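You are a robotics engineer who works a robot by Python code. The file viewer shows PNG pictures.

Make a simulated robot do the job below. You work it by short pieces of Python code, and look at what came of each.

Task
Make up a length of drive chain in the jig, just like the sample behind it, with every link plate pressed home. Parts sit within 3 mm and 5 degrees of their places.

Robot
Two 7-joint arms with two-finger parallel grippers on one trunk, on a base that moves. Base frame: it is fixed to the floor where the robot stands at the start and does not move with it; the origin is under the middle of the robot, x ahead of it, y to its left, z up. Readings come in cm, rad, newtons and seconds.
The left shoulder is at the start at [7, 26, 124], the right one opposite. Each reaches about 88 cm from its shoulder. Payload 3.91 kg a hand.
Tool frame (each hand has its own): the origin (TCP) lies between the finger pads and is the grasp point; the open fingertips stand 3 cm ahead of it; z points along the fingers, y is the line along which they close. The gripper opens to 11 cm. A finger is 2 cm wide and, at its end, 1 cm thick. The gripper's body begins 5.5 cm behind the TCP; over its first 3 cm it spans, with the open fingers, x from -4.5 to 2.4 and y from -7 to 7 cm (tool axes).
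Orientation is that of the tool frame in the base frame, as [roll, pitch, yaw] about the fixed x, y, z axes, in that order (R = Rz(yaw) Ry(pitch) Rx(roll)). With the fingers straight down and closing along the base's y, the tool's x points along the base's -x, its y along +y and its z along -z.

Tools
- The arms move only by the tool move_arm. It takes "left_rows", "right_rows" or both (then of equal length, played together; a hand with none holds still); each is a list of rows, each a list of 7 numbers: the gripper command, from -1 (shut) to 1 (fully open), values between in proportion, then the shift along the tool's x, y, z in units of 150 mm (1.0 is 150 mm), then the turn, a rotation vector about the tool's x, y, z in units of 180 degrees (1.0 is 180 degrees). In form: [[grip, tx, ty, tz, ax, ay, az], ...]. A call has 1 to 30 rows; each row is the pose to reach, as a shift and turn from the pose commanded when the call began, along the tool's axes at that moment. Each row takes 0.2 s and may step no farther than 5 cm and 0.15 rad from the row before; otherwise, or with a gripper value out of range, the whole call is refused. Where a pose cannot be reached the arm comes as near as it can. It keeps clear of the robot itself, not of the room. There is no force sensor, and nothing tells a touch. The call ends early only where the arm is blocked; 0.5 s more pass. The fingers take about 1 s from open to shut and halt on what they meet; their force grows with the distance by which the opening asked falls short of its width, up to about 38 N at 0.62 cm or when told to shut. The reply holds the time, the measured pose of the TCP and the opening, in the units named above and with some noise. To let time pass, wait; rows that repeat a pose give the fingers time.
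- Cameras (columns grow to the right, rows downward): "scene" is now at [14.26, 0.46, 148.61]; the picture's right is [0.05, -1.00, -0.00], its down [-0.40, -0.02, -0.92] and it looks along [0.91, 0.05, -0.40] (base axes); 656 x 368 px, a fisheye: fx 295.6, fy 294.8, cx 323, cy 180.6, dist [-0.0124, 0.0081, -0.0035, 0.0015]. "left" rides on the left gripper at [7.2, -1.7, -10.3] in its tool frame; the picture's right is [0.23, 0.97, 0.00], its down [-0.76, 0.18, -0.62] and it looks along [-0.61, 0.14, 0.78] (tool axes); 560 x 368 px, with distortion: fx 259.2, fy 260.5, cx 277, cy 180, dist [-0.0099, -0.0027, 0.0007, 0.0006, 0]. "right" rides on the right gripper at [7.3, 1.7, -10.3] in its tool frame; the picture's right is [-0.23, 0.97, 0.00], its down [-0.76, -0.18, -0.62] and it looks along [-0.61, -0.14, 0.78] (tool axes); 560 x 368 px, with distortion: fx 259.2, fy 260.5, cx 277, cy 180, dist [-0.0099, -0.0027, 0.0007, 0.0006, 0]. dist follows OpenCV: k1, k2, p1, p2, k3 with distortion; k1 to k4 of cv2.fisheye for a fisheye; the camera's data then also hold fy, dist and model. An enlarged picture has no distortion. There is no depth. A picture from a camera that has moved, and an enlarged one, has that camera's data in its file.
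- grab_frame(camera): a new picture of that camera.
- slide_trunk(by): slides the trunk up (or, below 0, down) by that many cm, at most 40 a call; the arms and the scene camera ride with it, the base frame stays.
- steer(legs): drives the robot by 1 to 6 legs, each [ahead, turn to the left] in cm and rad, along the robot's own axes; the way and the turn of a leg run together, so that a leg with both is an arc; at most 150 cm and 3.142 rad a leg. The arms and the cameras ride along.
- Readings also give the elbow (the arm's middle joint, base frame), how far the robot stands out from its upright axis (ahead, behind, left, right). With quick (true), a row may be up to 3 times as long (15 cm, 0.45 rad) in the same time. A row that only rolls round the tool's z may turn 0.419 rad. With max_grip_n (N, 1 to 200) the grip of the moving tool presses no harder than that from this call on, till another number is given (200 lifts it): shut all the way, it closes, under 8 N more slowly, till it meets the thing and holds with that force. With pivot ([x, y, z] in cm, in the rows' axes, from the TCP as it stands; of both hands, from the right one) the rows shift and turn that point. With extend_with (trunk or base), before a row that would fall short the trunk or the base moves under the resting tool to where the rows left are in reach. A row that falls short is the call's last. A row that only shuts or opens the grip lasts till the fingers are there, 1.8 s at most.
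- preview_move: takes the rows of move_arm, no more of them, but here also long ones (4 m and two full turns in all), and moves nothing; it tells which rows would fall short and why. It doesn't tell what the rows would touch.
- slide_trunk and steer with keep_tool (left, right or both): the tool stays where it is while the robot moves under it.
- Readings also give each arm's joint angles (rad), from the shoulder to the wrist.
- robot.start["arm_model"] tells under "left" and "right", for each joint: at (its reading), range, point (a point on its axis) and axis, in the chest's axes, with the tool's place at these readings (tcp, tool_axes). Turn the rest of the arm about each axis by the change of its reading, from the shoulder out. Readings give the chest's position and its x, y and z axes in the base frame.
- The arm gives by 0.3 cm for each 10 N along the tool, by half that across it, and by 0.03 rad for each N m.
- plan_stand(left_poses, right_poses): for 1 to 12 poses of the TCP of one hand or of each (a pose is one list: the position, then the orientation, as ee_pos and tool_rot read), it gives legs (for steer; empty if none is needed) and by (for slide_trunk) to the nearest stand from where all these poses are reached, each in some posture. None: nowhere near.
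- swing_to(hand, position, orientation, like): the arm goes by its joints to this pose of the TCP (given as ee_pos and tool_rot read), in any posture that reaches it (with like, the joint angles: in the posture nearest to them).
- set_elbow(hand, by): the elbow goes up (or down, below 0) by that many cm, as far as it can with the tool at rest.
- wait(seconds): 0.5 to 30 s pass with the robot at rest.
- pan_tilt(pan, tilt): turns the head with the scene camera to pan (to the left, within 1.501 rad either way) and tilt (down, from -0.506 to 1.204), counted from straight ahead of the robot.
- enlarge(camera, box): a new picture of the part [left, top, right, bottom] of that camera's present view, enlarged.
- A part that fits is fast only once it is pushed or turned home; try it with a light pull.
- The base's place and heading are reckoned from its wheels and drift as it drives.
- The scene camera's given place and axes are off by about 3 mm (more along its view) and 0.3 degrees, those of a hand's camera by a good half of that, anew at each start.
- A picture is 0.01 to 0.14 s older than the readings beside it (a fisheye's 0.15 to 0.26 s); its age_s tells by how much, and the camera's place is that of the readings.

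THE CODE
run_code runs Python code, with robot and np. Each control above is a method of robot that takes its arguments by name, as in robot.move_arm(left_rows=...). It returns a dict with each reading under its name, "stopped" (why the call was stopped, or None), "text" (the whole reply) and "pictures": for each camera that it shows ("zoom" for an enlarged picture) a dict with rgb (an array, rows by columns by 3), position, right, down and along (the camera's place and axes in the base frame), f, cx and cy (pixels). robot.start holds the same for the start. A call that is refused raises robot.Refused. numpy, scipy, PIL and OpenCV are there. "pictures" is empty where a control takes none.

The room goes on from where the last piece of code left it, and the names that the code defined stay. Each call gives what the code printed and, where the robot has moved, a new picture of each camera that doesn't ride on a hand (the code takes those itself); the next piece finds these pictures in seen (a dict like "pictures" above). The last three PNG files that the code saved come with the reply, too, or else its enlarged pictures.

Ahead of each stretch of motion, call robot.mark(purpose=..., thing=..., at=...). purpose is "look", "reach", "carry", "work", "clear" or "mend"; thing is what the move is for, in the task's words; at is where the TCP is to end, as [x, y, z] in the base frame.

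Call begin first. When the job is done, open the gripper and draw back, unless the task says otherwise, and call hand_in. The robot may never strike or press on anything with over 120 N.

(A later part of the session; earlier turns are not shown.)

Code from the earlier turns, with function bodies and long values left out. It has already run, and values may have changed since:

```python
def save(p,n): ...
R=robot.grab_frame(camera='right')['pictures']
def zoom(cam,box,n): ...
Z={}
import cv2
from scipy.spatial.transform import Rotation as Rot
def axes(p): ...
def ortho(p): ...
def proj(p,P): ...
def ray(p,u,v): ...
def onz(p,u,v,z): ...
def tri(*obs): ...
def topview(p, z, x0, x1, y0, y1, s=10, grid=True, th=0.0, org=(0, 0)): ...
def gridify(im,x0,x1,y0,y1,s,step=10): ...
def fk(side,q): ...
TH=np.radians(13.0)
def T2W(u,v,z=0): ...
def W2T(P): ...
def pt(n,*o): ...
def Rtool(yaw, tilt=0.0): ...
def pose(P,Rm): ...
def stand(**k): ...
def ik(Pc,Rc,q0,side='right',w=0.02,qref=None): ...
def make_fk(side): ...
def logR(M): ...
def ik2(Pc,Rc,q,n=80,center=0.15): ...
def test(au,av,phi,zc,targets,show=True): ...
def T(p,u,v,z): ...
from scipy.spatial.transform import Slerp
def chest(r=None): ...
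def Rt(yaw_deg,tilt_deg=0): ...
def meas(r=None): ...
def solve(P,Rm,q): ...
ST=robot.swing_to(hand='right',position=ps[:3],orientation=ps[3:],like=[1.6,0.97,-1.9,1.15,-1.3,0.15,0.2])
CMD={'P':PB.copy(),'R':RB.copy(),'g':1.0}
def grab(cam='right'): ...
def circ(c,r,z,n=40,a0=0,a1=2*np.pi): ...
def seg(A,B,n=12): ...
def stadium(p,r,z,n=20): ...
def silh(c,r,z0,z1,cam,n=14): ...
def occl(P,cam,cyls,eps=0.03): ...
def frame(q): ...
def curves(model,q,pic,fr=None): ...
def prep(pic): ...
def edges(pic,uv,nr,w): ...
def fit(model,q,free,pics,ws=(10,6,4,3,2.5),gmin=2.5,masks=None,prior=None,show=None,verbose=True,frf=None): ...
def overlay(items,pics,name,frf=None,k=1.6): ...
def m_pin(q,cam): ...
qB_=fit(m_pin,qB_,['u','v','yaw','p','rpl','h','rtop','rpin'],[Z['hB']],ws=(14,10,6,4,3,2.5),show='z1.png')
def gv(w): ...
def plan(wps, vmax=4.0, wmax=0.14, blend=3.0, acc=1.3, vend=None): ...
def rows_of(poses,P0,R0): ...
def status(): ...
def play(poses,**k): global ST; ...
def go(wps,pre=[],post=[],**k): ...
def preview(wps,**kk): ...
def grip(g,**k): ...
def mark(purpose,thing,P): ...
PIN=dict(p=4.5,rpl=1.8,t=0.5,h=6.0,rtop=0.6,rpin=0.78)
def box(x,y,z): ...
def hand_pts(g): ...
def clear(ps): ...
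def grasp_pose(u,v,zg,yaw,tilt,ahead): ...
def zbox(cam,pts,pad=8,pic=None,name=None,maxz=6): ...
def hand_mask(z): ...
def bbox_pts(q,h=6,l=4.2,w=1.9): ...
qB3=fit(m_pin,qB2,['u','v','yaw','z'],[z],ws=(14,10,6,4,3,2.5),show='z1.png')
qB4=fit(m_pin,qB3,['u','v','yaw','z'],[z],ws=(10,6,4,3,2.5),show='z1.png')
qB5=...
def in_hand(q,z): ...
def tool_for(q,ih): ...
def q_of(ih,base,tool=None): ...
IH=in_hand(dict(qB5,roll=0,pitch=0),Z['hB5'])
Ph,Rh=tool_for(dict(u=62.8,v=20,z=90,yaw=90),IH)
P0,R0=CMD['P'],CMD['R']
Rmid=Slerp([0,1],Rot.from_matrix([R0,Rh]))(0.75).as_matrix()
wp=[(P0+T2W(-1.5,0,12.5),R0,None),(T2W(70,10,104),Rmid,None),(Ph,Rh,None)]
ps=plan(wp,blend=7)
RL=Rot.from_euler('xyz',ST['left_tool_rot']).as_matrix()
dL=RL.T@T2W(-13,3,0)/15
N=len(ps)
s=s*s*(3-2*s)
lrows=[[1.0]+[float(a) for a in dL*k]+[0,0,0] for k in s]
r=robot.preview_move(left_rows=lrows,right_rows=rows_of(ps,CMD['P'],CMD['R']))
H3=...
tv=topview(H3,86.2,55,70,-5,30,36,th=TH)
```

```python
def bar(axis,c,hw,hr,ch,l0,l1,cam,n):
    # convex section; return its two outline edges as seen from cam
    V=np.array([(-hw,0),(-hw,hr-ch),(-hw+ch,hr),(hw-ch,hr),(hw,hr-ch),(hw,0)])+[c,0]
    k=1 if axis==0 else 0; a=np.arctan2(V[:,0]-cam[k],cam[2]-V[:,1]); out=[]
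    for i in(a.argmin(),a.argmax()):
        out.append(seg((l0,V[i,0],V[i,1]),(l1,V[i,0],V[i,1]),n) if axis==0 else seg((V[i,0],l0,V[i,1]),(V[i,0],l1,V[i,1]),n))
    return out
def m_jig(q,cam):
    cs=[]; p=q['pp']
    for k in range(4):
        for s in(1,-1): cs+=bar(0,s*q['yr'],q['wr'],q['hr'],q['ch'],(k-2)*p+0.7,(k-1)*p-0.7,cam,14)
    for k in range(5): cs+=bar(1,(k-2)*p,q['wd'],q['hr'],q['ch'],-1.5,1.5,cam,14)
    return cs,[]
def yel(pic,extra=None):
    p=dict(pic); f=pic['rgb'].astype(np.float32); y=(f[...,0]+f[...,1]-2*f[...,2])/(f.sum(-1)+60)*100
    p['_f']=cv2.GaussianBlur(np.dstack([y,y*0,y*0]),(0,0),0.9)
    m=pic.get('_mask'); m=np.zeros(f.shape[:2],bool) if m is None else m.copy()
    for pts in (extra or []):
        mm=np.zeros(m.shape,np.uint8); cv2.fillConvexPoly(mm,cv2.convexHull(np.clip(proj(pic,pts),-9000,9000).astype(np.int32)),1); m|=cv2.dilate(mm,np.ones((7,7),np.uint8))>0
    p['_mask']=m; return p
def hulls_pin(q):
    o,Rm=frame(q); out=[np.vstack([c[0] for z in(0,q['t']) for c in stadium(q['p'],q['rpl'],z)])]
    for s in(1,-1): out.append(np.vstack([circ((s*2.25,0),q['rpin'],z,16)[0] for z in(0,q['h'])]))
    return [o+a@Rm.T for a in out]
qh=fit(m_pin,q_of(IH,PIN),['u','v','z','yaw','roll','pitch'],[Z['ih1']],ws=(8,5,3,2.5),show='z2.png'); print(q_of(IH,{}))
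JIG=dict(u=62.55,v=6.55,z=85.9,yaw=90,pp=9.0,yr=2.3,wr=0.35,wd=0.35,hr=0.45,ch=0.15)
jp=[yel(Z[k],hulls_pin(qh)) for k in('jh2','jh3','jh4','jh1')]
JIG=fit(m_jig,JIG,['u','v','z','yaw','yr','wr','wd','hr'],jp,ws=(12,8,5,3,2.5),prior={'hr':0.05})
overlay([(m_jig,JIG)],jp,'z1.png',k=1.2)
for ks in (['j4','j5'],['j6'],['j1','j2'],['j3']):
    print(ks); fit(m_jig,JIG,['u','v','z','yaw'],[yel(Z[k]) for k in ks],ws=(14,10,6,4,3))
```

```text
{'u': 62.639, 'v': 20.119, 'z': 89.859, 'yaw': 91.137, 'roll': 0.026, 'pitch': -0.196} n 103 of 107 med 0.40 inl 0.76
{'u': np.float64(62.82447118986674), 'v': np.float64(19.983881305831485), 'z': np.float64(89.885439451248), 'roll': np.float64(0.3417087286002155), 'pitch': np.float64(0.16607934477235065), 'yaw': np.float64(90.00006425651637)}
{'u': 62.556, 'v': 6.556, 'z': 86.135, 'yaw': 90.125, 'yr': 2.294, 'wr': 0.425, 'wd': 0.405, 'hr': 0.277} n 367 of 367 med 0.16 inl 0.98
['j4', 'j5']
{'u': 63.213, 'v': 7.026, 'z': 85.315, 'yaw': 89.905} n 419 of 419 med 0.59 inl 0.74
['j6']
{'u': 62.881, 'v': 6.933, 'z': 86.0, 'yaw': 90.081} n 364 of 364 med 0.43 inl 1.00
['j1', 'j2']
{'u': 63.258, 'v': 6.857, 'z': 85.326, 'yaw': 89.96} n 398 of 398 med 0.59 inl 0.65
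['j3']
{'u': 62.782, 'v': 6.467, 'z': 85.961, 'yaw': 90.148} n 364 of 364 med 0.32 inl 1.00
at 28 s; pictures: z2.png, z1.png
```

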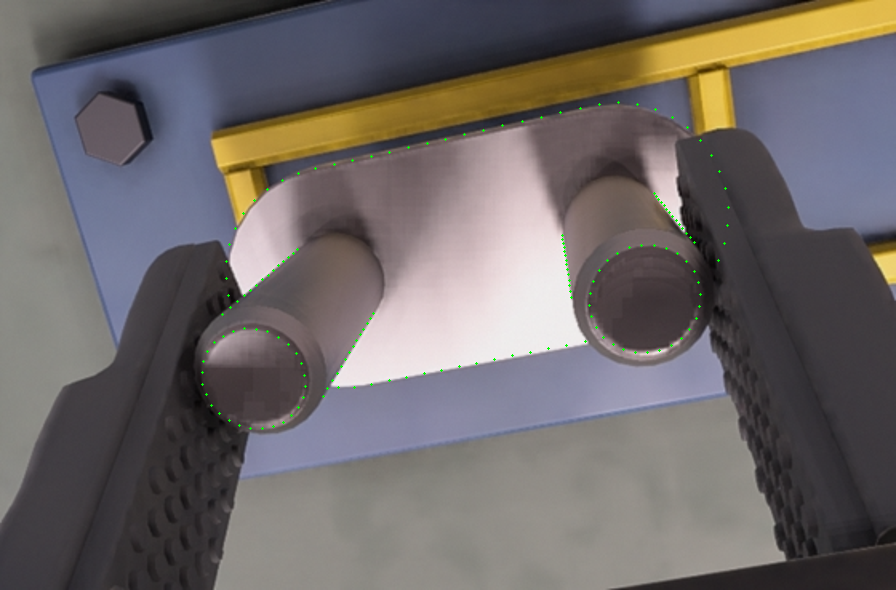

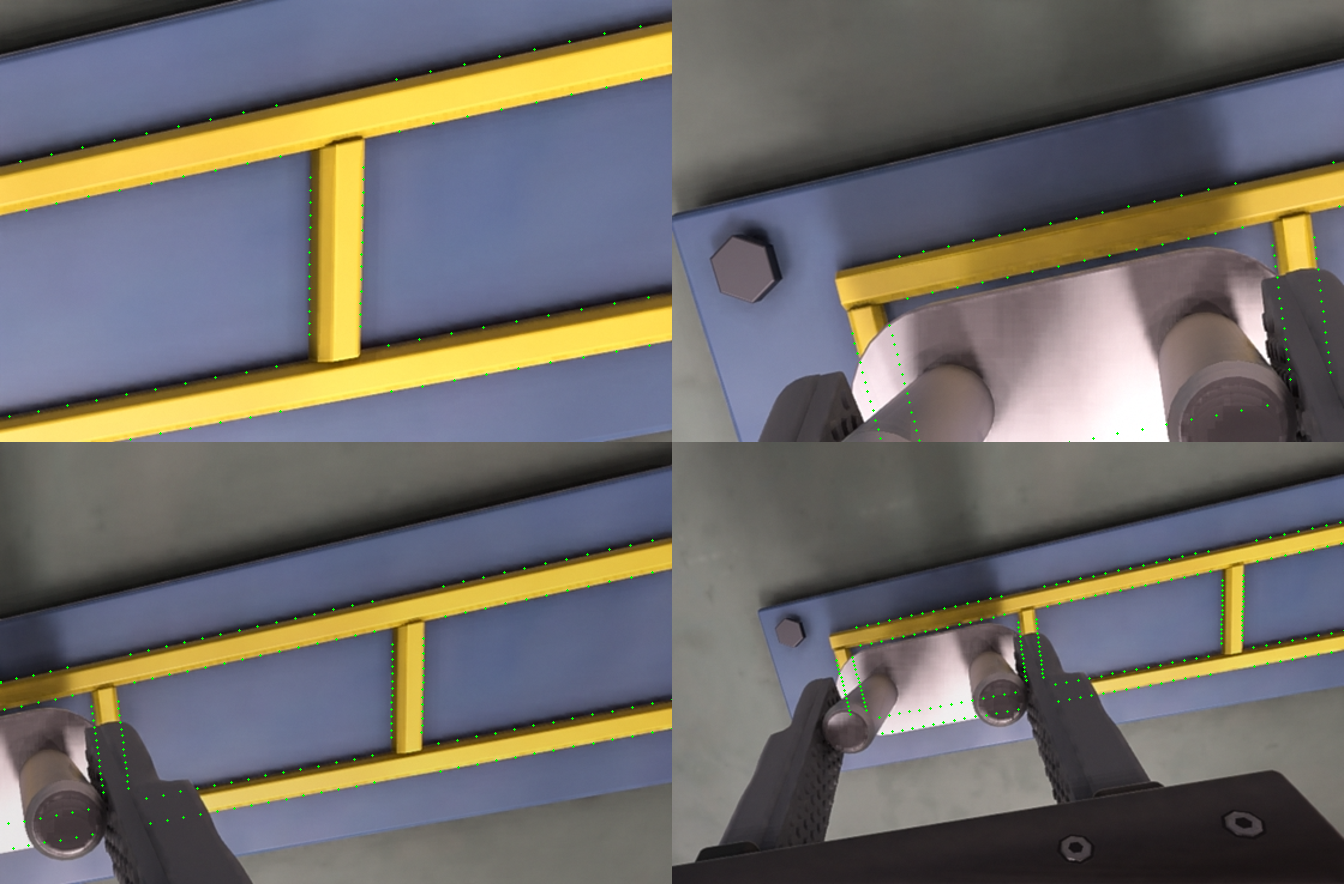

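```python
r=robot.grab_frame(camera='right'); print([k for k in r if k not in('pictures','text')]); 
def cam_in_tool(pic,r):
    P,Rm=meas(r); return Rm.T@(pic['position']-P),Rm.T@ortho(pic).T
try: print(cam_in_tool(r['pictures']['right'],r)); print(meas(r)[0]-meas()[0])
except Exception as e: print('no readings',e)
for pic in (Z['hB4'],Z['hB5'],Z['ih1']):
    P,Rm=pic['tool']; print((Rm.T@(pic['position']-P)).round(3),Rot.from_matrix(Rm.T@ortho(pic).T).as_rotvec().round(4).tolist())
```

```text
['stopped', 'taken']
no readings 'right_ee_pos'
[  7.3    1.7  -10.24] [-0.4792, -0.6032, 1.7233]
[  7.3    1.69 -10.24] [-0.4807, -0.6022, 1.7249]
[  7.09   1.67 -10.43] [-0.4739, -0.6021, 1.7231]
at 28 s; pictures: none, as the robot has not moved
```

```python
np.set_printoptions(precision=3)
c0=cam_in_tool(R['right'],robot.start); print(c0[0],Rot.from_matrix(c0[1]).as_rotvec())
for k in('jh1','jh2','jh3','jh4','ih1'): print(Z[k]['position'],Z[k]['along'])
print(H3['position'],H3['along']); print(r['taken'] if not isinstance(r['taken'],dict) else r['taken'].keys()); print(r['text'])
CT=c0
def tool_of(pic):
    Rc=ortho(pic).T; Rm=Rc@CT[1].T; return np.array(pic['position'])-Rm@CT[0],Rm
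P,Rm=tool_of(Z['ih1']); print('tool from cam',W2T(P),'dev',W2T(P-CMD['P']),1000*logR(Rm@CMD['R'].T))
```

```text
[  7.275   1.665 -10.238] [-0.48  -0.602  1.722]
[ 59.67  32.78 107.65] [-0.33   0.062 -0.942]
[ 59.67  32.78 107.65] [-0.33   0.062 -0.942]
[ 59.67  32.78 107.65] [-0.33   0.062 -0.942]
[ 59.67  32.78 107.65] [-0.33   0.062 -0.942]
[ 59.67  32.78 107.65] [-0.33   0.062 -0.942]
[ 59.67  32.78 107.65] [-0.33   0.062 -0.942]

taken
tool from cam [62.124 20.118 95.548] dev [-0.134  0.031 -0.004] [-0.306  2.077 -0.341]
at 28 s; pictures: none, as the robot has not moved
```

```python
np.set_printoptions(precision=2)
_zbox=zbox
def zbox(cam,pts,pad=8,pic=None,name=None,maxz=6):
    pic=pic or grab(cam); uv=proj(pic,np.array(pts)); hh,ww=pic['rgb'].shape[:2]
    lo=uv.min(0)-pad; hi=uv.max(0)+pad; c=(lo+hi)/2; sz=np.maximum(hi-lo,np.array([ww,hh] if cam!='scene' else [ww,ww])/maxz)
    lo=np.maximum(c-sz/2,0); hi=np.minimum(c+sz/2,[ww,hh])
    z=robot.enlarge(camera=cam,box=[int(lo[0]),int(lo[1]),int(hi[0]),int(hi[1])])['pictures']['zoom']
    z['w']=ST['right_grip_width']; z['cam']=cam
    if cam=='right': z['tool']=tool_of(z); z['_mask']=hand_mask(z)
    if name: save(z,name)
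    return z
for k in('hB4','hB5','ih1','hB3'): Z[k]['tool']=tool_of(Z[k])
def ihs(ih): return ih[0].round(2).tolist(),Rot.from_matrix(ih[1]).as_euler('xyz',degrees=True).round(1).tolist()
print(ihs(in_hand(qB5,Z['hB5'])),ihs(in_hand(qh,Z['ih1'])))
IH=in_hand(qh,Z['ih1'])
def jig_at(x,dz=0,J=None):
    J=J or JIG; a=np.radians(J['yaw']); return dict(u=J['u']+x*np.cos(a),v=J['v']+x*np.sin(a),z=J['z']+dz,yaw=J['yaw'])
def shift_to(qnow,qgoal):
    o0,R0=frame(qnow); o1,R1=frame(qgoal); D=R1@R0.T
    return o1+D@(CMD['P']-o0),D@CMD['R']
def look_jig(x,hulls,l=11,free=('u','v','z','yaw'),name=None):
    pic=grab(); q=jig_at(x)
    zs=[zbox('right',bbox_pts(q,h=0.5,l=l,w=2.8),pad=4,pic=pic)]
    jp=[yel(z,hulls) for z in zs]
    J=fit(m_jig,JIG,list(free),jp,ws=(8,5,3,2.5),prior={'z':0.05,'yaw':0.3}); 
    if name: overlay([(m_jig,J)],jp,name)
    return J
Pp,Rp=shift_to(dict(qh,roll=0,pitch=0),jig_at(13.5,0.9))
go([(Pp,Rp,None)],vmax=2,acc=0.6)
z=zbox('right',bbox_pts(q_of(IH,PIN)),pad=10)
qh=fit(m_pin,q_of(IH,PIN,z['tool']),['u','v','z','yaw','roll','pitch'],[z],ws=(8,5,3,2.5),show='z2.png'); print(ihs(in_hand(qh,z)))
J=look_jig(11,hulls_pin(qh),name='z1.png'); print('goal',jig_at(13.5,0,J))
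```

```text
([-1.41, 0.06, 5.41], [-159.7, -0.1, -89.5]) ([-1.44, -0.01, 5.53], [-160.2, 0.5, -90.4])
t 29.0 TCP(T) [62.23 20.06 92.75] dev(T) [0.08 0.03 0.02] rot dev mrad [-2.  2.  4.] grip 5.97 q [ 1.75 -0.21 -2.23  1.18 -1.18  0.13  0.6 ] chest z 123.88 stopped None
{'u': 62.624, 'v': 20.051, 'z': 86.967, 'yaw': 90.038, 'roll': 0.281, 'pitch': -0.183} n 111 of 111 med 0.35 inl 0.70
([-1.49, -0.01, 5.59], [-159.9, 0.4, -90.0])
{'u': 62.604, 'v': 6.529, 'z': 86.186, 'yaw': 90.126} n 96 of 96 med 0.12 inl 0.98
goal {'u': np.float64(62.57439565903598), 'v': np.float64(20.028512366425243), 'z': 86.18584843347831, 'yaw': 90.12591799193707}
at 29 s; pictures: scene, z2.png, z1.png
```

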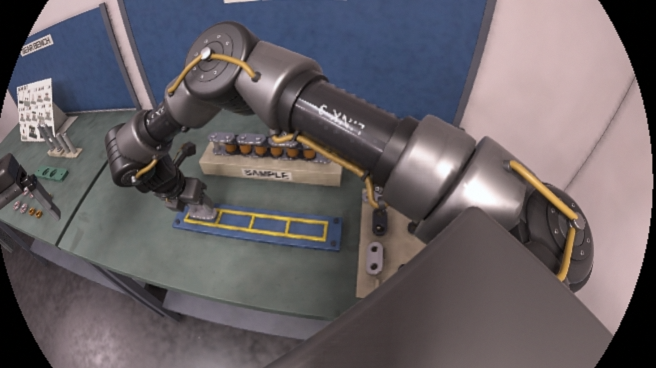

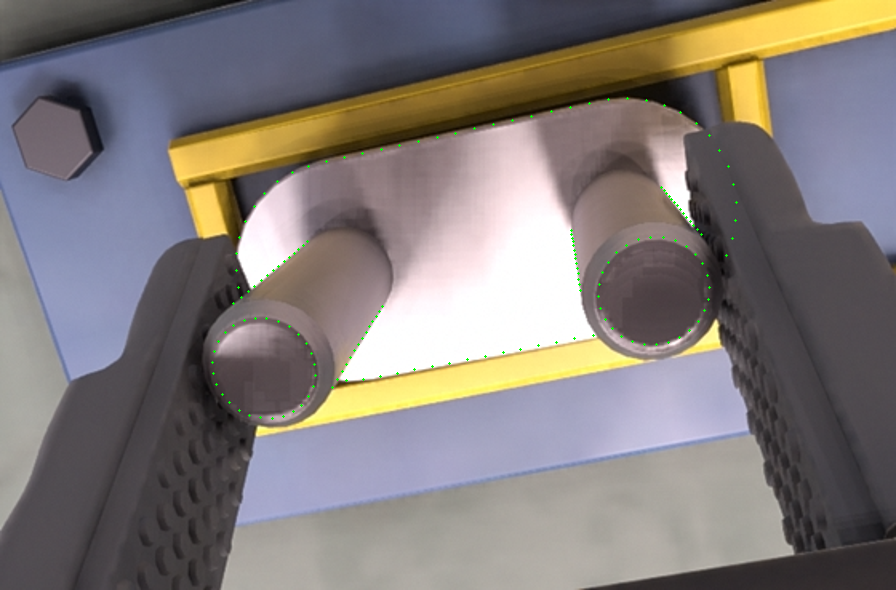

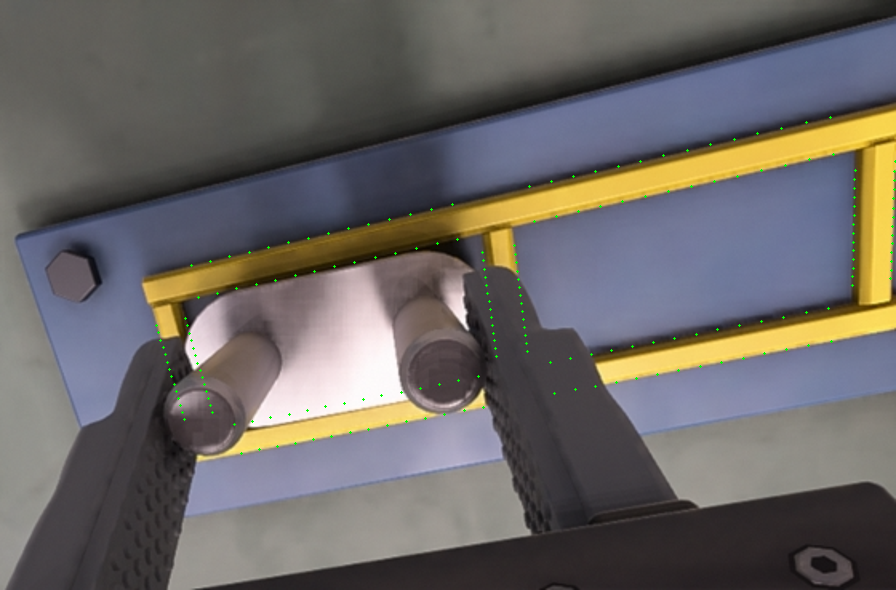

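```python
Pp,Rp=shift_to(dict(qh,roll=0,pitch=0),jig_at(13.5,-0.12,J))
go([(Pp,Rp,None)],vmax=1,acc=0.4)
z=zbox('right',bbox_pts(q_of(IH,PIN)),pad=10)
qh=fit(m_pin,q_of(IH,PIN,z['tool']),['u','v','z','yaw','roll','pitch'],[z],ws=(8,5,3,2.5)); print(ihs(in_hand(qh,z)))
if abs(qh['z']-86.13)<0.2:
    mark('clear','first pin link',CMD['P']+[0,0,8])
    grip(gv(7.8))
    z=zbox('right',bbox_pts(qh),pad=14); Z['p4']=z
    qP4=fit(m_pin,qh,['u','v','z','yaw','roll','pitch'],[z],ws=(8,5,3,2.5),show='z1.png'); save(z,'z2.png')
```

```text
t 29.9 TCP(T) [62.14 19.93 91.9 ] dev(T) [ 0.04 -0.07  0.07] rot dev mrad [-0.  1.  3.] grip 5.97 q [ 1.73 -0.21 -2.24  1.17 -1.18  0.12  0.6 ] chest z 123.89 stopped None
{'u': 62.628, 'v': 20.078, 'z': 86.141, 'yaw': 90.091, 'roll': -0.037, 'pitch': -0.458} n 112 of 113 med 0.40 inl 0.75
([-1.51, -0.02, 5.67], [-160.1, 0.6, -90.0])
t 30.5 TCP(T) [62.12 20.07 91.72] dev(T) [ 0.02  0.06 -0.11] rot dev mrad [-2. -0.  0.] grip 7.79 q [ 1.72 -0.21 -2.24  1.17 -1.18  0.12  0.6 ] chest z 123.88 stopped None
{'u': 62.58, 'v': 20.128, 'z': 86.164, 'yaw': 89.372, 'roll': 0.415, 'pitch': -0.331} n 158 of 160 med 0.50 inl 0.79
at 30 s; pictures: scene, z1.png, z2.png
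```

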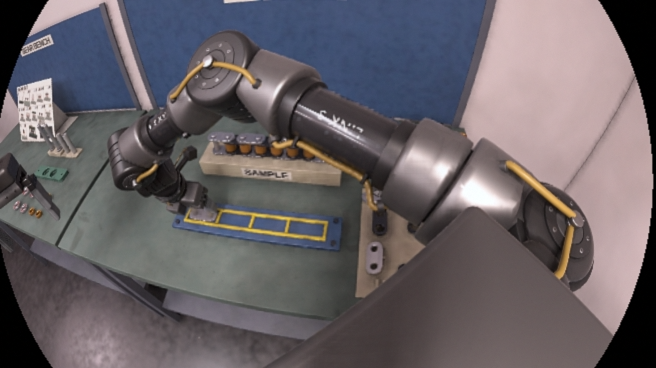

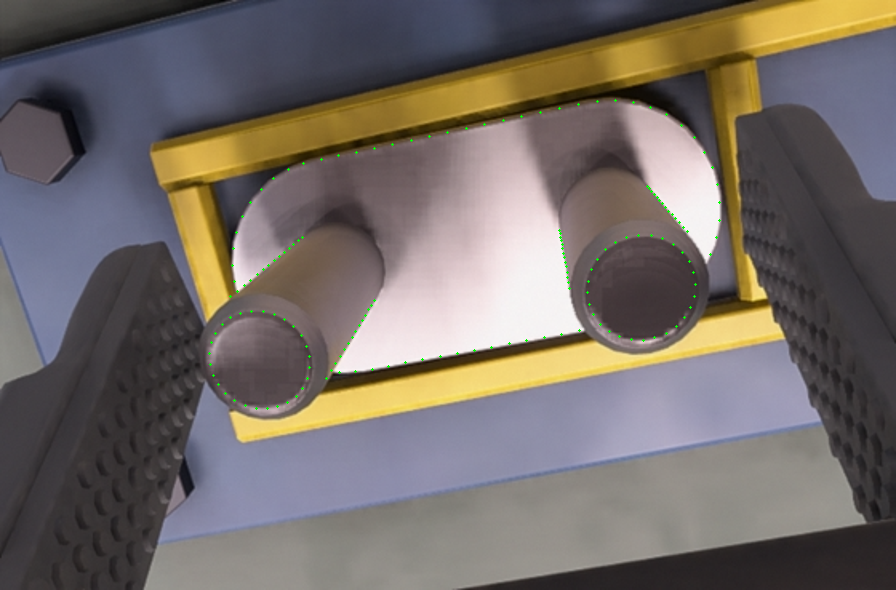

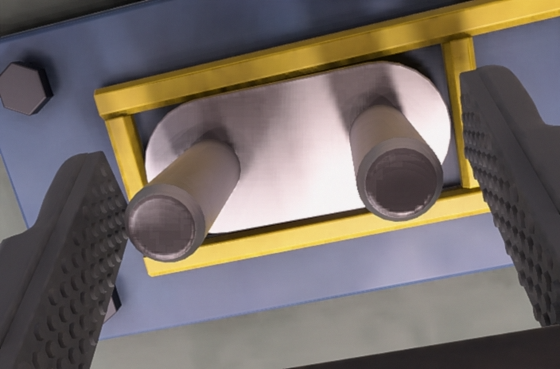

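```python
def Rbetween(R0,R1,s): return Slerp([0,1],Rot.from_matrix([R0,R1]))(s).as_matrix()
def safe_go(wp,**k):
    kk={a:k[a] for a in k if a in('vmax','wmax','blend','acc','vend')}
    clear(plan(wp,**kk)); r=preview(wp,**kk)
    if 'short' in r['text']: raise RuntimeError('short')
    go(wp,**k)
qA=dict(PIN,u=103.05,v=-13.25,z=85.15,yaw=47.25)
Pg,Rg=grasp_pose(qA['u'],qA['v'],89.3,qA['yaw']+90,-25,1.3)
P0,R0=CMD['P'],CMD['R']; Phv=Pg-5.8*Rg[:,2]
wp=[(P0+[0,0,9.5],R0,None),(T2W(95,-6,101.5),Rg,None),(Phv,Rg,None)]
preview(wp+[(Pg,Rg,None)],blend=5)
mark('reach','second pin link',Pg)
safe_go(wp,blend=5)
z=zbox('right',bbox_pts(qA),pad=20); Z['hA3']=z
qA=fit(m_pin,qA,['u','v','yaw','z'],[z],ws=(14,10,6,4,3,2.5),show='z1.png')
H4=grab(); save(H4,'z2.png')
```

```text
20 rows: right hand would fall short: row 20 (row 20: joint 3 at its end (1 is at the shoulder); short by 0.9 cm and 0.0 rad; another posture of the arm reaches the last pose; with extend_with the robot looks for a place from which the rows are in reach)
max u 105.8  min z 89.5
19 rows: every row is in reach
t 35.2 TCP(T) [100.8  -11.18  95.78] dev(T) [-0.05  0.03  0.05] rot dev mrad [ 4. -1.  2.] grip 7.79 q [ 1.63  0.38 -2.41  0.51 -1.24  0.3   0.17] chest z 124.1 stopped None
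{'u': 103.139, 'v': -13.334, 'yaw': 47.143, 'z': 85.073} n 169 of 175 med 0.36 inl 0.88
at 35 s; pictures: scene, z1.png, z2.png
```

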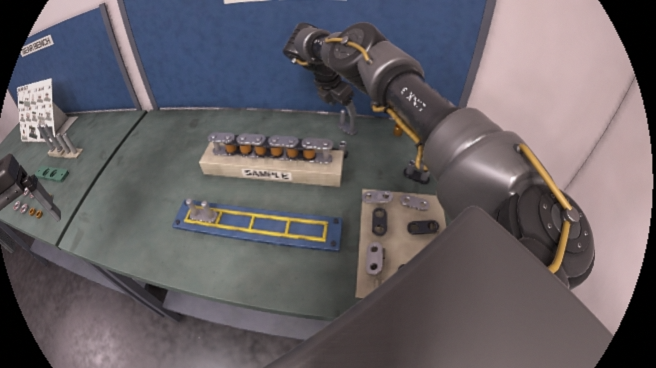

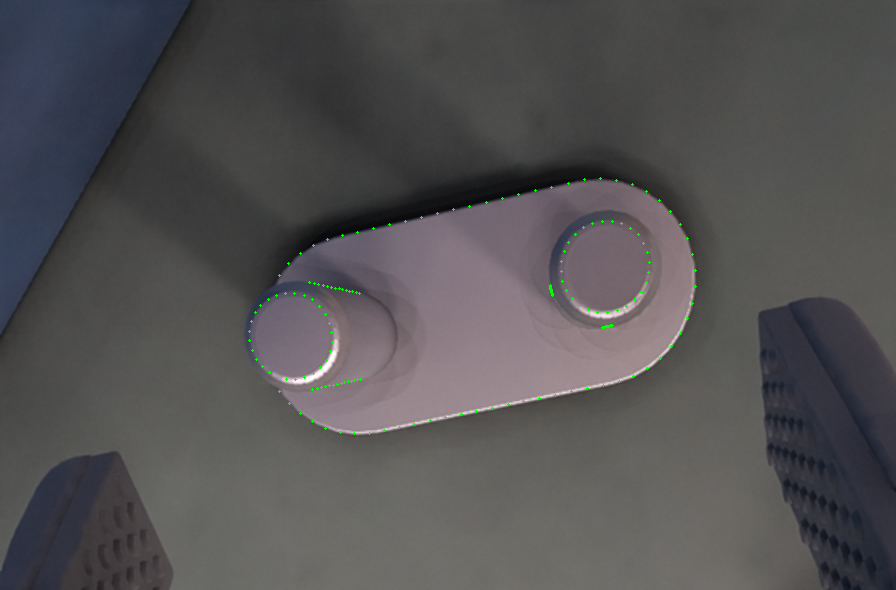

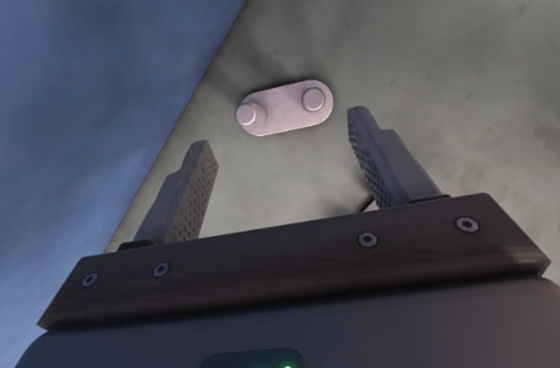

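```python
for tl,zg,ah in [(-25,89.5,1.5),(-28,89.5,1.4),(-31,89.5,1.4),(-34,89.6,1.4)]:
    Pg,Rg=grasp_pose(qA['u'],qA['v'],zg,qA['yaw']+90,tl,ah); print(tl,end=' '); preview([(Pg-3*Rg[:,2],Rg,None),(Pg,Rg,None)],vmax=2.5,acc=0.8)
    Pp,Rp=grasp_pose(62.6,11,zg+1,180,tl,ah); print(solve(Pp,Rp,[1.72,-0.1,-2.24,1.4,-1.18,0.12,0.6])[:2])
```

```text
-25 5 rows: right hand would fall short: row 4, 5 (row 4: joint 3 at its end (1 is at the shoulder); short by 0.7 cm and 0.0 rad; another posture of the arm reaches the last pose; with extend_with the robot looks for a place from which the rows are in reach)
(array([ 1.75, -0.03, -2.17,  1.64, -1.29, -0.15,  0.87]), np.float64(1.2809491335957507e-14))
-28 5 rows: right hand would fall short: row 5 (row 5: joint 3 at its end (1 is at the shoulder); short by 0.7 cm and 0.0 rad; another posture of the arm reaches the last pose; with extend_with the robot looks for a place from which the rows are in reach)
(array([ 1.75, -0.07, -2.2 ,  1.65, -1.31, -0.17,  0.91]), np.float64(1.0048591735576161e-14))
-31 5 rows: every row is in reach
(array([ 1.75, -0.11, -2.22,  1.65, -1.33, -0.19,  0.95]), np.float64(0.0))
-34 5 rows: every row is in reach
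(array([ 1.75, -0.15, -2.25,  1.65, -1.35, -0.2 ,  1.  ]), np.float64(1.5987211554602254e-14))
at 35 s; pictures: scene
```

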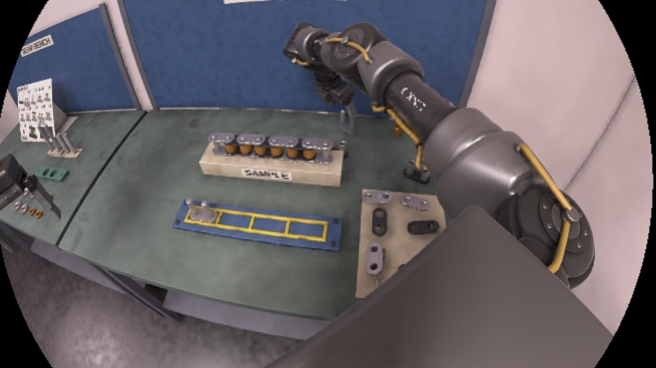

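```python
def hold_fit(model,base,ih,h=6,show=None,free=('u','v','z','yaw','roll','pitch'),ws=(8,5,3,2.5),prior=None):
    pic=grab(); q=q_of(ih,base,tool_of(pic)); z=zbox('right',bbox_pts(q,h=h),pad=10,pic=pic)
    q=fit(model,q,list(free),[z],ws=ws,show=show,prior=prior); ih2=in_hand(q,z); print('  in hand',ihs(ih2)); return q,ih2,z
def check_close(model,q,force,h=6,show=None):
    z=zbox('right',bbox_pts(q,h=h),pad=20)
    q2=fit(model,q,['u','v','yaw','z'],[z],ws=(10,6,4,3,2.5))
    if not(q2['_in']>0.55 and q2['_n']>50 and np.hypot(q2['u']-q['u'],q2['v']-q['v'])<0.45):
        overlay([(model,q2)],[z],'z1.png'); save(grab(),'z2.png'); raise RuntimeError('part not where expected')
    grip(-1,max_grip_n=force)
    z=zbox('right',bbox_pts(q,h=h),pad=20)
    q3=fit(model,dict(q2,roll=q2.get('roll',0),pitch=q2.get('pitch',0)),['u','v','yaw','z','roll','pitch'],[z],ws=(10,6,4,3,2.5),show=show,prior={'roll':2,'pitch':2})
    ih=in_hand(q3,z); print('  in hand',ihs(ih)); return q3,ih,z
Pg,Rg=grasp_pose(qA['u'],qA['v'],89.5,qA['yaw']+90,-32,1.4)
safe_go([(Pg-3*Rg[:,2],Rg,None),(Pg,Rg,None)],vmax=2.5,acc=0.8)
q3,IH,z=check_close(m_pin,qA,32,show='z1.png')
```

```text
max u 107.7  min z 87.6
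5 rows: every row is in reach
t 36.9 TCP(T) [102.41 -12.84  90.63] dev(T) [-0.19 -0.01 -0.06] rot dev mrad [-2.  3.  1.] grip 7.79 q [ 1.49  0.31 -2.58  0.39 -1.13  0.34  0.25] chest z 123.86 stopped None
{'u': 102.996, 'v': -13.356, 'yaw': 47.206, 'z': 85.094} n 123 of 141 med 0.40 inl 0.85
t 38.0 TCP(T) [102.44 -12.87  90.66] dev(T) [-0.16 -0.04 -0.03] rot dev mrad [-0.  2.  2.] grip 5.96 q [ 1.49  0.31 -2.58  0.36 -1.13  0.35  0.24] chest z 123.86 stopped None
{'u': 102.957, 'v': -13.516, 'yaw': 47.255, 'z': 85.185, 'roll': 0.024, 'pitch': 0.54} n 97 of 109 med 0.29 inl 0.92
  in hand ([-2.25, 0.05, 5.2], [-148.0, -0.5, -90.3])
at 38 s; pictures: scene, z1.png
```

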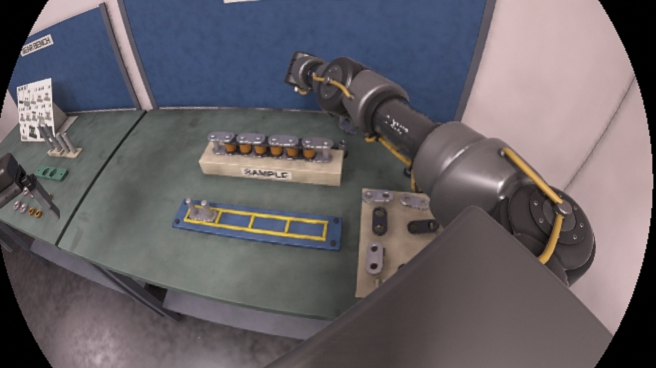

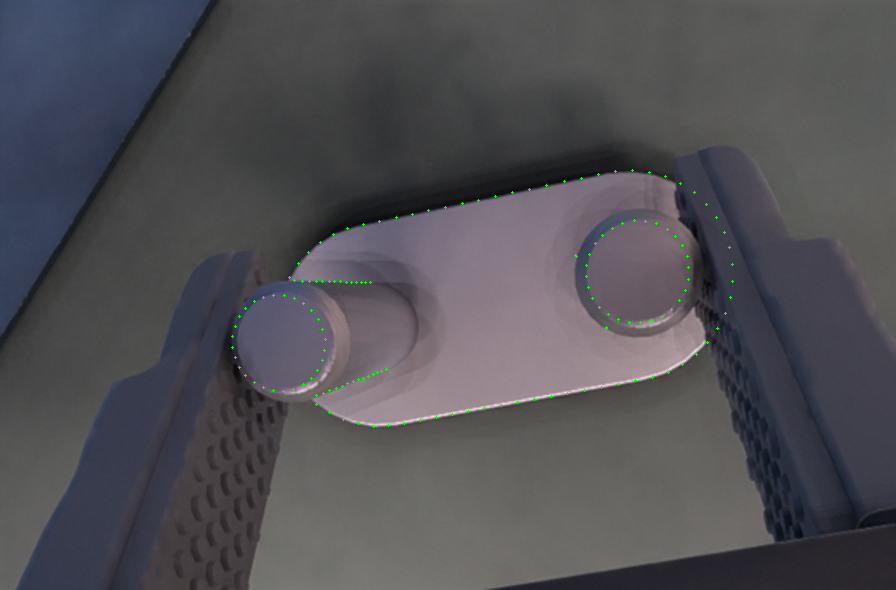

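```python
JIG.update(u=62.58,v=6.55,z=86.15,yaw=90.12)
Ph,Rh=tool_for(jig_at(4.5,1.3),IH); P0,R0=CMD['P'],CMD['R']
wp=[(P0+T2W(-2,0,12.5),R0,None),(Ph+T2W(4,-2,11.5),Rbetween(R0,Rh,0.9),None),(Ph+[0,0,3],Rh,None),(Ph,Rh,None)]
for P,Rm,g in plan(wp,blend=6): print(W2T(P+Rm@IH[0]).round(1),end=' ')
mark('carry','second pin link to its pocket in the jig',Ph-[0,0,1.3])
safe_go(wp,blend=6,vend=0.8)
qh,IH,z=hold_fit(m_pin,PIN,IH,show='z2.png')
J=look_jig(4.5,hulls_pin(qh)+hulls_pin(qP4),l=13,name='z1.png'); print('goal',jig_at(4.5,0,J))
```

```text
[103.1 -13.4  85.9] [102.7 -13.4  87.9] [102.2 -13.4  91.1] [101.3 -13.2  94.6] [ 99.6 -12.3  96.8] [ 96.9 -10.7  97.7] [93.7 -8.6 97.9] [90.4 -6.5 98. ] [87.2 -4.4 98.1] [83.9 -2.3 98.3] [80.7 -0.2 98.4] [77.4  2.  98.5] [74.2  4.1 98.6] [70.9  6.2 98.8] [67.9  8.1 98.4] [65.6  9.5 96.5] [63.9 10.4 93.2] [62.7 11.  90.3] [62.6 11.  88.3] [62.6 11.  87.4] max u 105.9  min z 88.4
21 rows: every row is in reach
t 43.4 TCP(T) [61.58 11.07 93.05] dev(T) [-0.15  0.03 -0.01] rot dev mrad [ 2.  3. -2.] grip 5.96 q [ 1.84 -0.16 -2.3   1.7  -1.24 -0.13  1.02] chest z 124.03 stopped None
{'u': 62.346, 'v': 11.064, 'z': 87.512, 'yaw': 89.881, 'roll': 0.064, 'pitch': -0.3} n 110 of 110 med 0.28 inl 0.89
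  in hand ([-2.3, 0.03, 5.27], [-148.0, -0.4, -90.3])
{'u': 62.519, 'v': 6.607, 'z': 86.319, 'yaw': 89.987} n 111 of 111 med 0.21 inl 0.98
goal {'u': np.float64(62.51951802817716), 'v': np.float64(11.107259618231952), 'z': 86.31926094334207, 'yaw': 89.98713044236881}
at 43 s; pictures: scene, z2.png, z1.png
```

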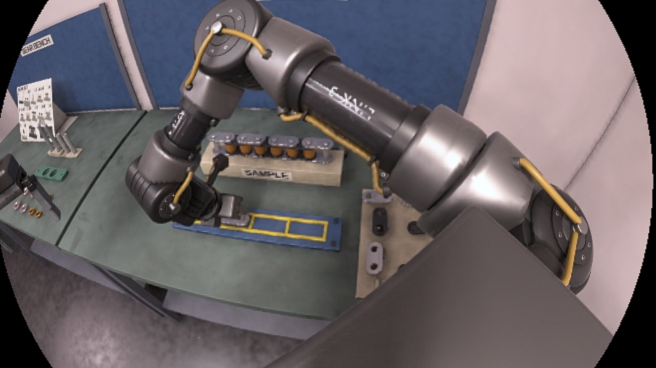

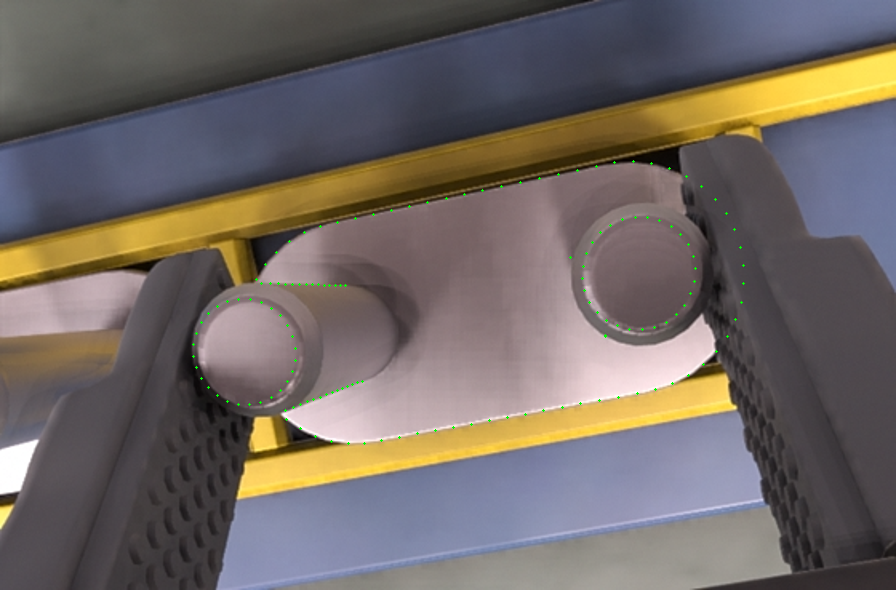

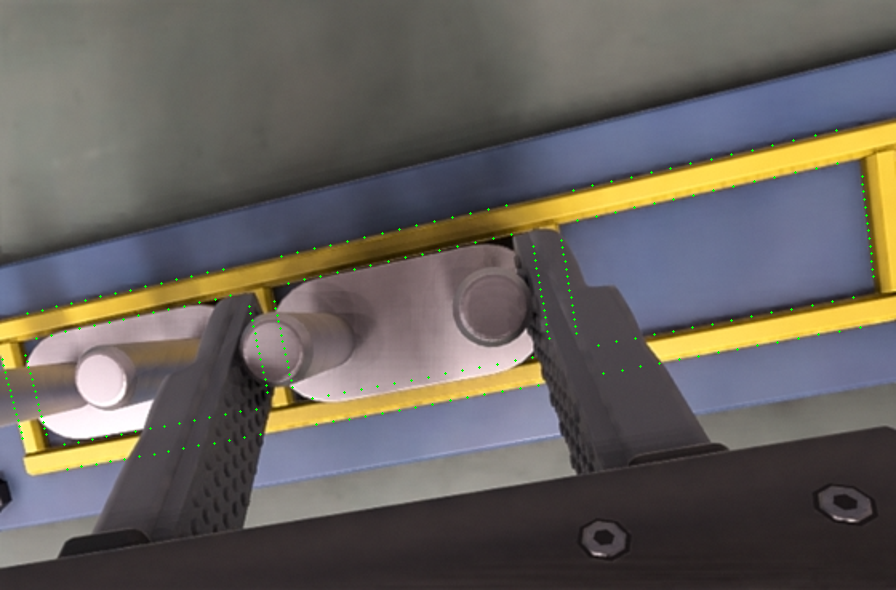

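```python
def set_pin(x,qh,J,name,zgoal=86.1):
    global IH
    g=jig_at(x,0,J); g['z']=zgoal
    Pp,Rp=shift_to(dict(qh,roll=0,pitch=0),g)
    go([(Pp+[0,0,0.7],Rp,None),(Pp,Rp,None)],vmax=0.7,acc=0.4)
    q,IH,z=hold_fit(m_pin,PIN,IH)
    if abs(q['z']-86.17)>0.2 or abs(q['pitch'])>1.5 or abs(q['roll'])>2.5:
        overlay([(m_pin,q)],[z],'z1.png'); raise RuntimeError('not seated')
    mark('clear',name,CMD['P']+[0,0,8])
    grip(gv(7.6))
    z=zbox('right',bbox_pts(q),pad=14)
    return fit(m_pin,q,['u','v','z','yaw','roll','pitch'],[z],ws=(8,5,3,2.5),show='z1.png'),z
qP3,Z['p3_']=set_pin(4.5,qh,J,'second pin link')
```

```text
t 44.4 TCP(T) [61.68 11.17 91.88] dev(T) [-0.21  0.09  0.23] rot dev mrad [-4. -3. -4.] grip 5.96 q [ 1.81 -0.17 -2.32  1.67 -1.24 -0.14  1.01] chest z 124.0 stopped None
{'u': 62.458, 'v': 11.183, 'z': 86.351, 'yaw': 89.751, 'roll': -0.065, 'pitch': 0.296} n 108 of 109 med 0.26 inl 0.90
  in hand ([-2.27, 0.06, 5.21], [-147.9, -0.6, -90.4])
t 45.7 TCP(T) [61.91 11.23 91.58] dev(T) [ 0.01  0.15 -0.07] rot dev mrad [-4. -3. -4.] grip 7.57 q [ 1.8  -0.17 -2.32  1.67 -1.23 -0.14  1.01] chest z 124.05 stopped None
{'u': 62.604, 'v': 11.22, 'z': 86.312, 'yaw': 89.562, 'roll': -1.066, 'pitch': -0.15} n 123 of 139 med 0.67 inl 0.70
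at 46 s; pictures: scene, z1.png
```

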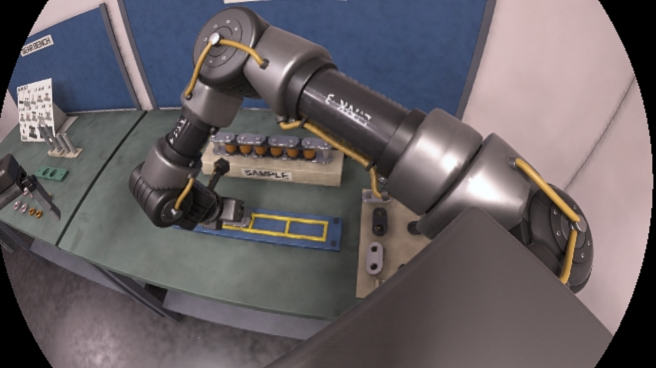

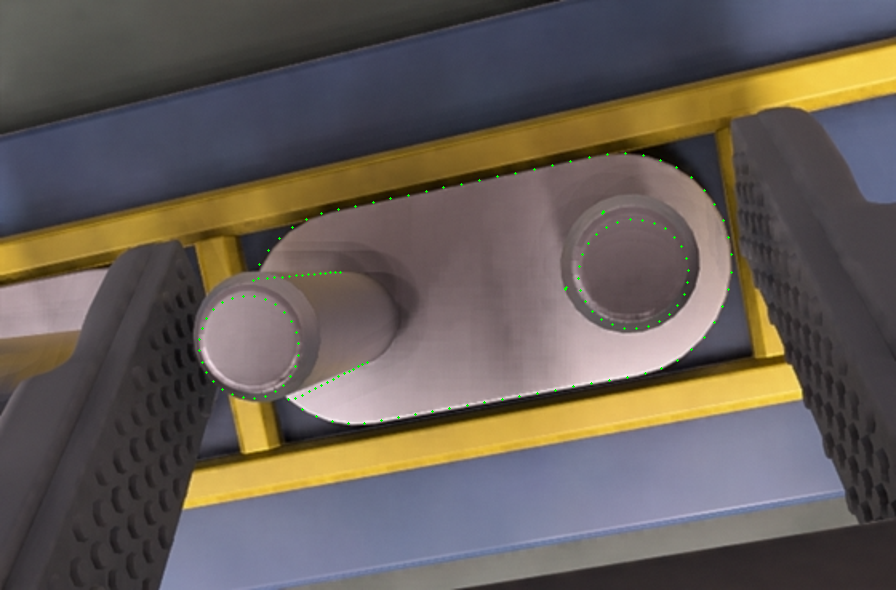

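```python
def m_pin(q,cam):
    p=q['p']; cs=stadium(p,q['rpl'],q['t']); cyl=[]
    for s in(1,-1):
        c=(s*p/2,0); cs+=[circ(c,q['rtop'],q['h'],24),circ(c,q['rpin'],q['h']-q['cz'],24)]+silh(c,q['rpin'],q['t']+0.3,q['h']-0.6,cam); cyl.append((c,q['rpin'],0,q['h']-q['cz']))
    return cs,cyl
for k,q in(('hB',qB_),('hB3',qB3),('hA3',qA),('hB4',qB4),('p4',qP4)):
    fit(m_pin,dict(q,cz=0.3,rtop=0.58,rpin=0.79),['u','v','z','yaw','rpl','h','rtop','rpin','cz'],[Z[k]],ws=(5,3,2.5,2))
qC=dict(PIN,cz=0.3,u=94.6,v=-39.6,z=85.1,yaw=60)
Pg,Rg=grasp_pose(qC['u'],qC['v'],90.6,qC['yaw']+90,0,0)
P0,R0=CMD['P'],CMD['R']; Phv=Pg+[0,0,6]
wp=[(P0+[0,0,10],R0,None),(Phv+T2W(-3,4,4.5),Rg,gv(7.8)),(Phv,Rg,None)]
mark('reach','third pin link',Pg)
safe_go(wp,blend=5)
z=zbox('right',bbox_pts(qC),pad=20); Z['hC']=z
qC=fit(m_pin,qC,['u','v','yaw','z'],[z],ws=(20,14,10,6,4,3,2.5),show='z1.png')
H5=grab(); save(H5,'z2.png')
```

```text
{'u': 94.449, 'v': -24.631, 'z': 85.001, 'yaw': 38.804, 'rpl': 1.802, 'h': 6.04, 'rtop': 0.6, 'rpin': 0.783, 'cz': 0.319} n 195 of 208 med 0.35 inl 0.84
{'u': 103.951, 'v': -22.649, 'z': 84.97, 'yaw': 36.847, 'rpl': 1.82, 'h': 6.285, 'rtop': 0.567, 'rpin': 0.782, 'cz': 0.501} n 195 of 215 med 0.22 inl 0.90
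{'u': 103.137, 'v': -13.334, 'z': 84.902, 'yaw': 47.145, 'rpl': 1.821, 'h': 6.176, 'rtop': 0.607, 'rpin': 0.785, 'cz': 0.414} n 205 of 216 med 0.26 inl 0.90
{'u': 103.92, 'v': -22.617, 'z': 84.962, 'yaw': 36.756, 'rpl': 1.825, 'h': 6.173, 'rtop': 0.589, 'rpin': 0.786, 'cz': 0.392} n 170 of 193 med 0.21 inl 0.93
{'u': 62.566, 'v': 20.134, 'z': 85.979, 'yaw': 89.274, 'rpl': 1.851, 'h': 6.121, 'rtop': 0.591, 'rpin': 0.783, 'cz': 0.097} n 185 of 194 med 0.28 inl 0.96
max u 103.5  min z 89.4
21 rows: every row is in reach
t 50.3 TCP(T) [ 94.56 -39.6   96.66] dev(T) [-0.04  0.    0.06] rot dev mrad [ 2. -2. -0.] grip 7.77 q [ 2.01  1.25 -2.33  1.17 -1.3   0.26 -0.37] chest z 124.1 stopped None
{'u': 94.703, 'v': -39.635, 'yaw': 59.791, 'z': 85.008} n 199 of 208 med 0.27 inl 0.87
at 50 s; pictures: scene, z1.png, z2.png
```

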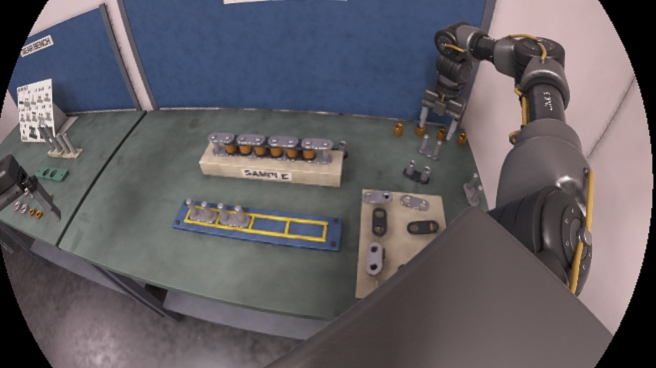

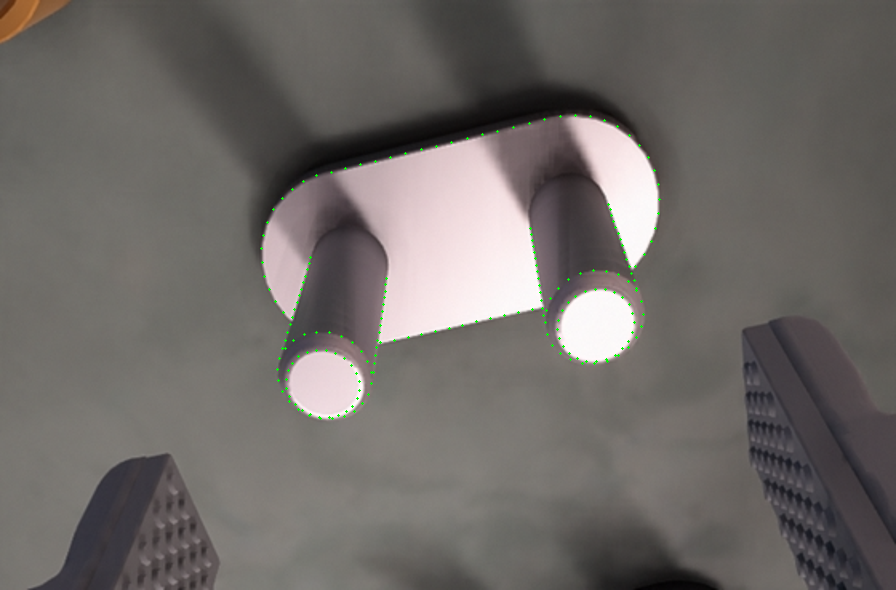

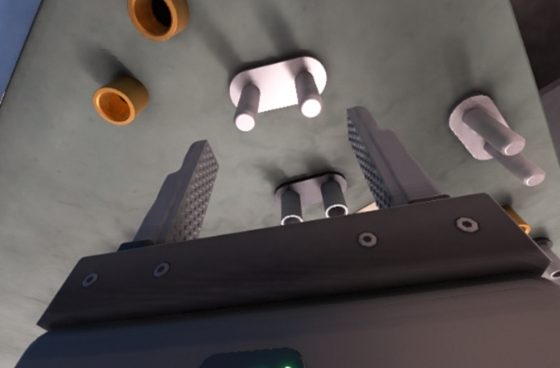

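```python
PIN=dict(p=4.5,rpl=1.815,t=0.5,h=6.1,rtop=0.595,rpin=0.785,cz=0.35)
qC=fit(m_pin,dict(qC,**PIN),['u','v','yaw','z'],[Z['hC']],ws=(4,3,2.5))
def zb(boxx,name=None):
    z=robot.enlarge(camera='right',box=boxx)['pictures']['zoom']; z['w']=ST['right_grip_width']; z['cam']='right'; z['tool']=tool_of(z); z['_mask']=hand_mask(z)
    if name: save(z,name)
    return z
Z['ro1']=zb([75,70,170,132],'z2.png'); Z['ro2']=zb([110,0,205,62]); Z['hD']=zb([425,85,560,195]); Z['hb1b']=zb([262,162,362,228])
a=W2T(onz(H5,513,145,91.1)); b=W2T(onz(H5,535,178,91.1)); print(a,b)
qD=fit(m_pin,dict(PIN,u=(a[0]+b[0])/2,v=(a[1]+b[1])/2,z=85,yaw=np.degrees(np.arctan2(*(a-b)[[1,0]]))),['u','v','yaw','z'],[Z['hD']],ws=(14,10,6,4,3,2.5),show='z3.png')
Pg,Rg=grasp_pose(qC['u'],qC['v'],90.5,qC['yaw']+90,0,0)
go([(Pg+[0,0,4],Rg,None),(Pg,Rg,None)],vmax=2.5,acc=0.8)
q3,IH,z=check_close(m_pin,qC,32,show='z1.png')
```

```text
{'u': 94.683, 'v': -39.62, 'yaw': 59.828, 'z': 84.897} n 199 of 208 med 0.41 inl 0.88
[ 81.67 -50.41  91.1 ] [ 77.15 -50.9   91.1 ]
{'u': 78.75, 'v': -50.78, 'yaw': 5.924, 'z': 84.78} n 183 of 204 med 0.58 inl 0.81
t 51.8 TCP(T) [ 94.73 -39.63  90.53] dev(T) [ 0.05 -0.01  0.03] rot dev mrad [ 2. -3.  3.] grip 7.77 q [ 1.75  1.24 -2.19  1.13 -1.18  0.24 -0.36] chest z 124.14 stopped None
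{'u': 94.756, 'v': -39.661, 'yaw': 59.835, 'z': 84.91} n 191 of 200 med 0.56 inl 0.75
t 53.6 TCP(T) [ 94.75 -39.6   90.49] dev(T) [ 0.07  0.02 -0.01] rot dev mrad [ 2. -2.  3.] grip 5.95 q [ 1.75  1.24 -2.19  1.12 -1.18  0.24 -0.36] chest z 124.14 stopped None
{'u': 94.821, 'v': -39.581, 'yaw': 59.787, 'z': 84.898, 'roll': 0.352, 'pitch': -0.201} n 126 of 135 med 0.42 inl 0.78
  in hand ([0.06, 0.0, 5.55], [-179.6, 0.1, -89.9])
at 54 s; pictures: scene, z2.png, z3.png, z1.png
```

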